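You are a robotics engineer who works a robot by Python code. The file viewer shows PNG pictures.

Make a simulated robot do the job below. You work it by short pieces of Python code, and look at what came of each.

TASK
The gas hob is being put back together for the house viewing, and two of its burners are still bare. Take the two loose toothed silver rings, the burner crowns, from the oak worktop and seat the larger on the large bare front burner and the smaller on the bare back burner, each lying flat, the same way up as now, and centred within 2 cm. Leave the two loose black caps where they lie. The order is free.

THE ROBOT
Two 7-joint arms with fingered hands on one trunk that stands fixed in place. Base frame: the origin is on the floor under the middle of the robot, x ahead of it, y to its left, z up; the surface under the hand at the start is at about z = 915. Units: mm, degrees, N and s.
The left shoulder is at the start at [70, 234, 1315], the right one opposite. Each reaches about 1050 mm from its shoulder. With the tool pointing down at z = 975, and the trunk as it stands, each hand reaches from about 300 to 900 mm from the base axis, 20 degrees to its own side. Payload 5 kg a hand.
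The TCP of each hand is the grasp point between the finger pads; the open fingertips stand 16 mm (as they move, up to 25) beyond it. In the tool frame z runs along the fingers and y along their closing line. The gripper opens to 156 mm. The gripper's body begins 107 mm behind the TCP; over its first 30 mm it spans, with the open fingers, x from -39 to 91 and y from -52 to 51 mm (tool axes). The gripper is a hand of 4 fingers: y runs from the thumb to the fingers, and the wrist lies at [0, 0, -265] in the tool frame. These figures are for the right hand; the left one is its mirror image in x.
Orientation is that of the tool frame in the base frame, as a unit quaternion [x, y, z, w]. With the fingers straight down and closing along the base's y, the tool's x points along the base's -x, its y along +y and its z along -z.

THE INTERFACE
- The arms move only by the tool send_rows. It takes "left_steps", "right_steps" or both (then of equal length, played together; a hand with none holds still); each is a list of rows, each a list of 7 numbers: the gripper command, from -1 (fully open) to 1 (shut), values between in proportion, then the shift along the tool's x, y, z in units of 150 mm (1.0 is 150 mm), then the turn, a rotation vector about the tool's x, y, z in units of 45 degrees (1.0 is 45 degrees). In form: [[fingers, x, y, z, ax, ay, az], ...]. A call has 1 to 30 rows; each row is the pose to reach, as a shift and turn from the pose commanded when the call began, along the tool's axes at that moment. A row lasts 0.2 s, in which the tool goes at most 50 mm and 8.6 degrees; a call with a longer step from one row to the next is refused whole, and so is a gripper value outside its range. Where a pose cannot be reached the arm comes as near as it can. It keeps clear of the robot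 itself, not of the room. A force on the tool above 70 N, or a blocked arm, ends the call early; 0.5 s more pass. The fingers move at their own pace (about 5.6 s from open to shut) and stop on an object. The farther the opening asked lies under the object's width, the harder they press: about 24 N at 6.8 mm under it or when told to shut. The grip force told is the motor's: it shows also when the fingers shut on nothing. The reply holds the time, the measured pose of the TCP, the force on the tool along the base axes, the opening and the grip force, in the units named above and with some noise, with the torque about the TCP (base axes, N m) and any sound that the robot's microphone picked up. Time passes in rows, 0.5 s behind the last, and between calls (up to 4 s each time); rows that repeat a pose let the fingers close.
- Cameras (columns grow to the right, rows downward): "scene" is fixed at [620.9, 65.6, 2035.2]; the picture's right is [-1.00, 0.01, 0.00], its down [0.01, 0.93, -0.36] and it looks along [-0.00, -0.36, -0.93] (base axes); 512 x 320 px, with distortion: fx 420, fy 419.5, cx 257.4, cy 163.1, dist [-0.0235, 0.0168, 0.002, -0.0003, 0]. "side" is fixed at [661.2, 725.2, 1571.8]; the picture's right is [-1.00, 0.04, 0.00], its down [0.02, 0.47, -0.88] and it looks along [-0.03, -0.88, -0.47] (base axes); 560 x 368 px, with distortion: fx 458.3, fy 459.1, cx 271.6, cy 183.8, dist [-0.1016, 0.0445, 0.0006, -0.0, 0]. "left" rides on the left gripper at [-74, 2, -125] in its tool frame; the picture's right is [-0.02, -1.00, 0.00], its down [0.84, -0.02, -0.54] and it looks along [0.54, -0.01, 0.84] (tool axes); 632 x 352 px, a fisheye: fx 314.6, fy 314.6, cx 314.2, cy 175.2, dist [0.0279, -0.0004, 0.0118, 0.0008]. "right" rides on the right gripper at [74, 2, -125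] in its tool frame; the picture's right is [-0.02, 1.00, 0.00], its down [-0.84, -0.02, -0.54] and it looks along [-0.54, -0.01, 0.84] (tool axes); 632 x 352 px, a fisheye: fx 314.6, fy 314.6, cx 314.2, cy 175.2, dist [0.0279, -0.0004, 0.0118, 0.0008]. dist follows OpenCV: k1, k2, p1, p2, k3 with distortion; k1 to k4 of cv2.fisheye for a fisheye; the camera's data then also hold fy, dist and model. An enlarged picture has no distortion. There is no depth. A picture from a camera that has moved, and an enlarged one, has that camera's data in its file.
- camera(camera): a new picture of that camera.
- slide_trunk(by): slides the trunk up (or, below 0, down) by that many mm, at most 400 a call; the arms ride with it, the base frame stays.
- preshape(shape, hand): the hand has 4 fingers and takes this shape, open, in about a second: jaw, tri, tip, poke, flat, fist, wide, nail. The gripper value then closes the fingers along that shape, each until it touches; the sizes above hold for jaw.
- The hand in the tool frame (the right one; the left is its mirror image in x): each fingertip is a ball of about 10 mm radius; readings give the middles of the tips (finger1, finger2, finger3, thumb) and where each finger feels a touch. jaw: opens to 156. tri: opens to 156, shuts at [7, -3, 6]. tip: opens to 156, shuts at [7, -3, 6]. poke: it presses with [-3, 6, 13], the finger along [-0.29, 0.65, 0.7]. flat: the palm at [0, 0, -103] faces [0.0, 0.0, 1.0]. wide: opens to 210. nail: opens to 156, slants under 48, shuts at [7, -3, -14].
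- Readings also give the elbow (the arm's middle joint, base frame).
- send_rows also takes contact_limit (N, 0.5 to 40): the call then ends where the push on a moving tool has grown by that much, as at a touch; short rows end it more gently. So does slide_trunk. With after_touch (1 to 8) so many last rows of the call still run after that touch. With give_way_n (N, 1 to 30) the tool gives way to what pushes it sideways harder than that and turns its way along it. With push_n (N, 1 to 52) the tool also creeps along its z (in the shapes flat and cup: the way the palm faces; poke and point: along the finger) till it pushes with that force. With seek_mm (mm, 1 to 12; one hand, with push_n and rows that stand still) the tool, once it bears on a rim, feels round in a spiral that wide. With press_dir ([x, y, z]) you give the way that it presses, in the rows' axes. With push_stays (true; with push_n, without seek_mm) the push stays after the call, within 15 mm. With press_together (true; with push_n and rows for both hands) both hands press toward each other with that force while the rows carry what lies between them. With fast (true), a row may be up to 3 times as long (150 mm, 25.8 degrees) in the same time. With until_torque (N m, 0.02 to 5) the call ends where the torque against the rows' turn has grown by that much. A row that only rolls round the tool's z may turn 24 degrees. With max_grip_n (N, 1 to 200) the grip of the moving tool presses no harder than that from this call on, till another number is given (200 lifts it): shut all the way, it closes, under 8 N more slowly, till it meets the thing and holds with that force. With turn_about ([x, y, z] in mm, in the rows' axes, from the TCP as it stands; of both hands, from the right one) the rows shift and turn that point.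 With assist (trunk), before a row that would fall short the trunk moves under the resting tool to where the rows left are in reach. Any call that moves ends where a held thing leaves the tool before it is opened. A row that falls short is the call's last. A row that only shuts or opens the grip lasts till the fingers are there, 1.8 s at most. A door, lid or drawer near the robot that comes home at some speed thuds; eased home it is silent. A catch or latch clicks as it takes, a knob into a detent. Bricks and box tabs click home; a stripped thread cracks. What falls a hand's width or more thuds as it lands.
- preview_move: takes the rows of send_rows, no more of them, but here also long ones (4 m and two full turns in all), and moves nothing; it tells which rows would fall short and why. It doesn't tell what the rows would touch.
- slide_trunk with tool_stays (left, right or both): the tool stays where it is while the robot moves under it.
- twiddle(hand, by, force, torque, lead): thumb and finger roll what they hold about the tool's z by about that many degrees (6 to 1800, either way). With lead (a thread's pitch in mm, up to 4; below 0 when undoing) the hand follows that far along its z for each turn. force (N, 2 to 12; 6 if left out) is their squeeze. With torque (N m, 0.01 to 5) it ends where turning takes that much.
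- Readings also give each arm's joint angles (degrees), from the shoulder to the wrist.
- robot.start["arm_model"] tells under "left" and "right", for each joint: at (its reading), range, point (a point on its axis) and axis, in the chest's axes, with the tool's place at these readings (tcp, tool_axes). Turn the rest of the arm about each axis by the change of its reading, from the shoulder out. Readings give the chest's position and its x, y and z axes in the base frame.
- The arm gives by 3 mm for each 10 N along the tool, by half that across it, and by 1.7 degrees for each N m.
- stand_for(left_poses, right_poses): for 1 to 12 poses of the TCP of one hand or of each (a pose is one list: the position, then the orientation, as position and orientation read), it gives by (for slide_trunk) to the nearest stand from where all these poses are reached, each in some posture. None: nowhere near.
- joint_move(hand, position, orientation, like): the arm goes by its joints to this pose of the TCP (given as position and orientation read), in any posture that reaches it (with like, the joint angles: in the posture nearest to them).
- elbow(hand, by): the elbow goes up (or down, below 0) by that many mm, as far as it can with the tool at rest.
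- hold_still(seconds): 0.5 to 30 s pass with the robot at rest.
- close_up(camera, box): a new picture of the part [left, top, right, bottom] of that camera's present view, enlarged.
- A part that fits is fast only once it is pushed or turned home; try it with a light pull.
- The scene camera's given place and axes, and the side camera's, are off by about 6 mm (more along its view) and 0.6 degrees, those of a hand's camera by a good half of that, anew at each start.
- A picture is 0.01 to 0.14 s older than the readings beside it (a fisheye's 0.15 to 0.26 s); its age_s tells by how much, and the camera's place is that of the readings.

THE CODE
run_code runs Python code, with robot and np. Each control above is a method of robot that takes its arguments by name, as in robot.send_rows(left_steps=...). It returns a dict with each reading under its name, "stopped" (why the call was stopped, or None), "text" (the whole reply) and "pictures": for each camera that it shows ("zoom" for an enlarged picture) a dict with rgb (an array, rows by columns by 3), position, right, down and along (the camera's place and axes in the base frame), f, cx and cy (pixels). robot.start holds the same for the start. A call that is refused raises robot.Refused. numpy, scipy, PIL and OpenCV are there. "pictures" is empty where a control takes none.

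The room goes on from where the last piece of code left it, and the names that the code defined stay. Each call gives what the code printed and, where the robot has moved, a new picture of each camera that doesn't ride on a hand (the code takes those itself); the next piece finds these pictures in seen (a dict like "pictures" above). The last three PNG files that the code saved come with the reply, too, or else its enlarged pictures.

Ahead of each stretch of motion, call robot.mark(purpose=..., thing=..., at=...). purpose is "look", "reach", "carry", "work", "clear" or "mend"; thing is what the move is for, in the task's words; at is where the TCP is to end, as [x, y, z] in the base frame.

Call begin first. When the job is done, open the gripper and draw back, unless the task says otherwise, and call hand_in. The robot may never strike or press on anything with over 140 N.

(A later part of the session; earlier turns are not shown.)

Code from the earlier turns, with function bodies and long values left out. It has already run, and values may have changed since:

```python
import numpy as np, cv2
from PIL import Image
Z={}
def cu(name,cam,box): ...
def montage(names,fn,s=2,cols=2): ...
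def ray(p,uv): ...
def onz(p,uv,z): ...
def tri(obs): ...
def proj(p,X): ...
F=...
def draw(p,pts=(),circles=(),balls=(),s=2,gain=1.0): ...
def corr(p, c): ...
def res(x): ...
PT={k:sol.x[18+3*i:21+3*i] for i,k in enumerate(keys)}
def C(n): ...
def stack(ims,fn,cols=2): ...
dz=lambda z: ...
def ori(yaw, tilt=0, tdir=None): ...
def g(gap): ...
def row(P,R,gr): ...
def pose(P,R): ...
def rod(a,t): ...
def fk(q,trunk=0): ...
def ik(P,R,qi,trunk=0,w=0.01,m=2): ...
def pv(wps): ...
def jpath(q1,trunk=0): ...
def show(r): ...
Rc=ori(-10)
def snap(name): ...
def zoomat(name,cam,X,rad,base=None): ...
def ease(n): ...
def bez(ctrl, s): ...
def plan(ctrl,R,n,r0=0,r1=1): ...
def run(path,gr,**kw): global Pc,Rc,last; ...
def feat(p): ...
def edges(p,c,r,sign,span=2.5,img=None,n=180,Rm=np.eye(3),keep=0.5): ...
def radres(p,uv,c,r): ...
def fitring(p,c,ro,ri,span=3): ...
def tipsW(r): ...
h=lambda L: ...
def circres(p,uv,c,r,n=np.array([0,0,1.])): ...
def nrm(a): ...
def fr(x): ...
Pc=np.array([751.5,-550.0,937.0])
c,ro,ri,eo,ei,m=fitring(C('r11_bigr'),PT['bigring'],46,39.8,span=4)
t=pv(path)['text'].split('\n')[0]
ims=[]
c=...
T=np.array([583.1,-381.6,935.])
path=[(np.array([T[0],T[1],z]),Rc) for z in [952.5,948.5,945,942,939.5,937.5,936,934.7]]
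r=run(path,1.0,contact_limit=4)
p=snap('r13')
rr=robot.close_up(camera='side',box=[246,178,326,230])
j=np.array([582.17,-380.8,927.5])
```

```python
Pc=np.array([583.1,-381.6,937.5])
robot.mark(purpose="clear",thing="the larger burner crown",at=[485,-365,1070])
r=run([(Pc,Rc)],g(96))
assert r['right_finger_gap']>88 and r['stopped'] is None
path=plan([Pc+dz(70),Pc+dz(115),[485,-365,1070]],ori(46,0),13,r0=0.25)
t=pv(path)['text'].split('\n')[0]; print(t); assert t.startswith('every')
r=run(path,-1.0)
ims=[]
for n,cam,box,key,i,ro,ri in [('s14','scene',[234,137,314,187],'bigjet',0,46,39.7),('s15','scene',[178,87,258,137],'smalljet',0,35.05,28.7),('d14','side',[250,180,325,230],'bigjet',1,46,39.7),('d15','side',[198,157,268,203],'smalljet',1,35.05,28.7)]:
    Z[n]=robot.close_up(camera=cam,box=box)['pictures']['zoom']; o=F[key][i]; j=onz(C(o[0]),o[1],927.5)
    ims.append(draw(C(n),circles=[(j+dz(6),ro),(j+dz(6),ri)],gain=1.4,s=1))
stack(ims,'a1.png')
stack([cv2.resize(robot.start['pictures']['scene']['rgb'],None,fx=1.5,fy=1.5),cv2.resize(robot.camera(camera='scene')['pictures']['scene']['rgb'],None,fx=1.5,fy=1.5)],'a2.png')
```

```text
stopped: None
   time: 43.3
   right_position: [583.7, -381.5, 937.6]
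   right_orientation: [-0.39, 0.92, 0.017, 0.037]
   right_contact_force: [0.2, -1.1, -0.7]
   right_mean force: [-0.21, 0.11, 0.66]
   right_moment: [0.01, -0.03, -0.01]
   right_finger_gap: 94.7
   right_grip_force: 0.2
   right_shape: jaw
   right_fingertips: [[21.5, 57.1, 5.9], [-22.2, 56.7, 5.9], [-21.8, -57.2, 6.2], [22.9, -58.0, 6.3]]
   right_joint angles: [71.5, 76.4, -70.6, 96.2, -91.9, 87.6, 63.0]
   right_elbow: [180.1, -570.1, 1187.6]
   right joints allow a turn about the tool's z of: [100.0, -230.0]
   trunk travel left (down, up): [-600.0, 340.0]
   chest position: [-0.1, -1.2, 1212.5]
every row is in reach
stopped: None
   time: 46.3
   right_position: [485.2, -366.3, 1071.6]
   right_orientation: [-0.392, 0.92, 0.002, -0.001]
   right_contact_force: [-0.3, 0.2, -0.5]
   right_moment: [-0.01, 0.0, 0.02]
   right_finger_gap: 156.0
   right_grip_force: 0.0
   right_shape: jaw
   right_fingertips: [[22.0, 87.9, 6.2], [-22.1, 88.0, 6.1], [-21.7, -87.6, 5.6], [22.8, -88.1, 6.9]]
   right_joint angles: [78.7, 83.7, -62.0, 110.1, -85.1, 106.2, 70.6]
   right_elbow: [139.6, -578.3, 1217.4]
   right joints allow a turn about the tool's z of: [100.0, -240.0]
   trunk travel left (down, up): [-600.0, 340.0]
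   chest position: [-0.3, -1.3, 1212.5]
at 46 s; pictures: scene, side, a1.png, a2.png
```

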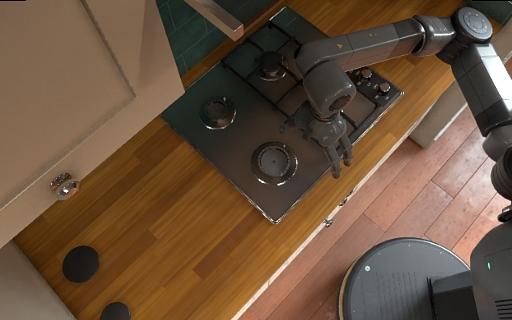

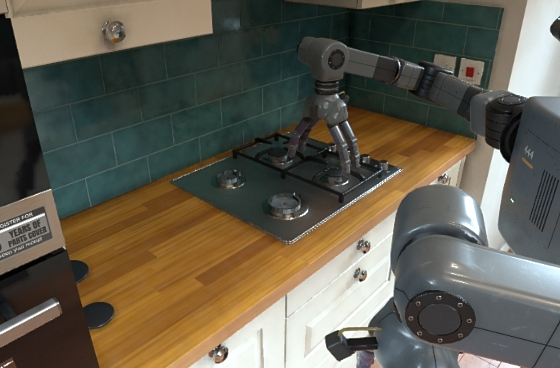

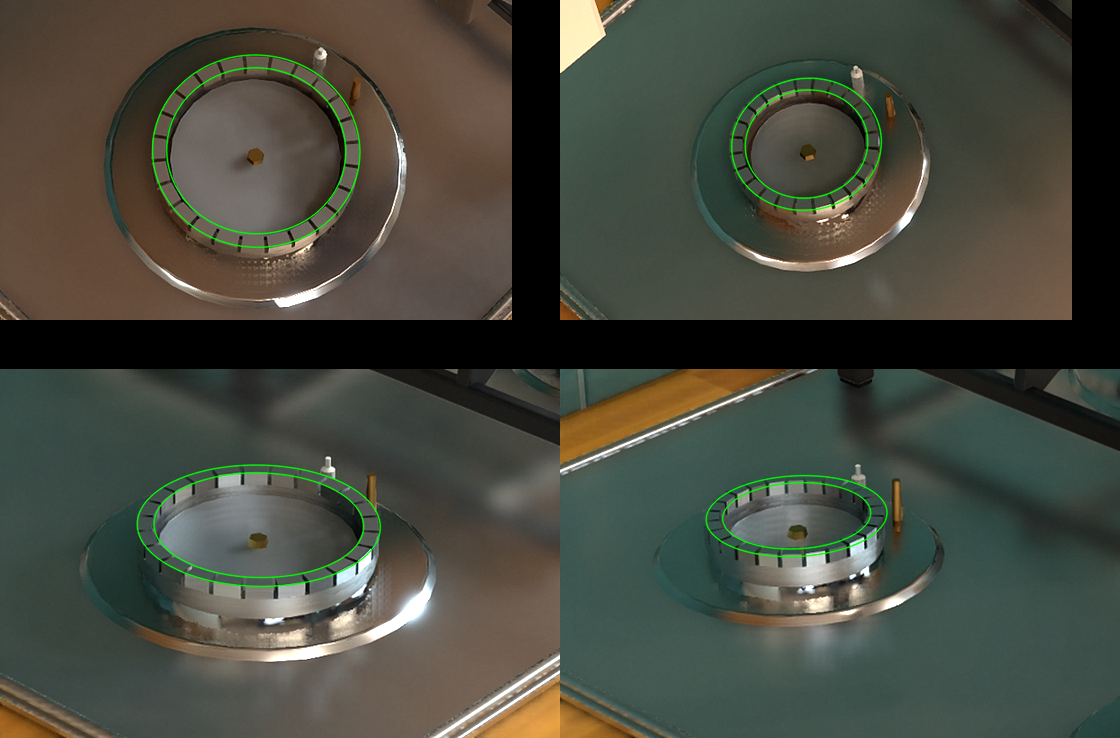

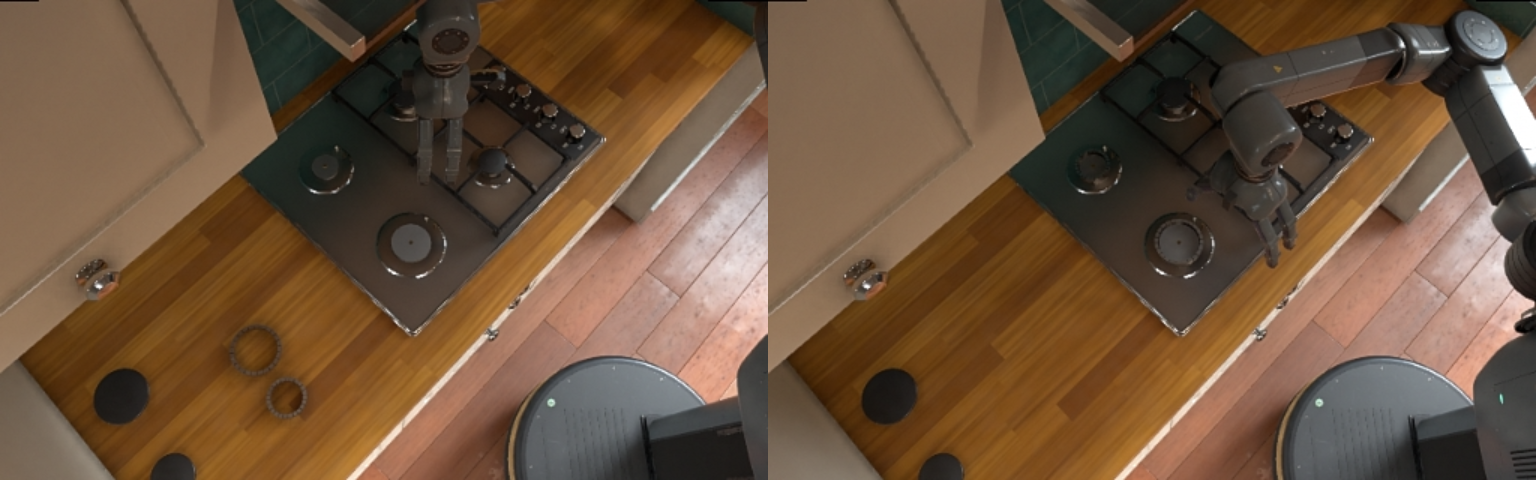

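Request:
hand_in()

```text
Handed in.
```

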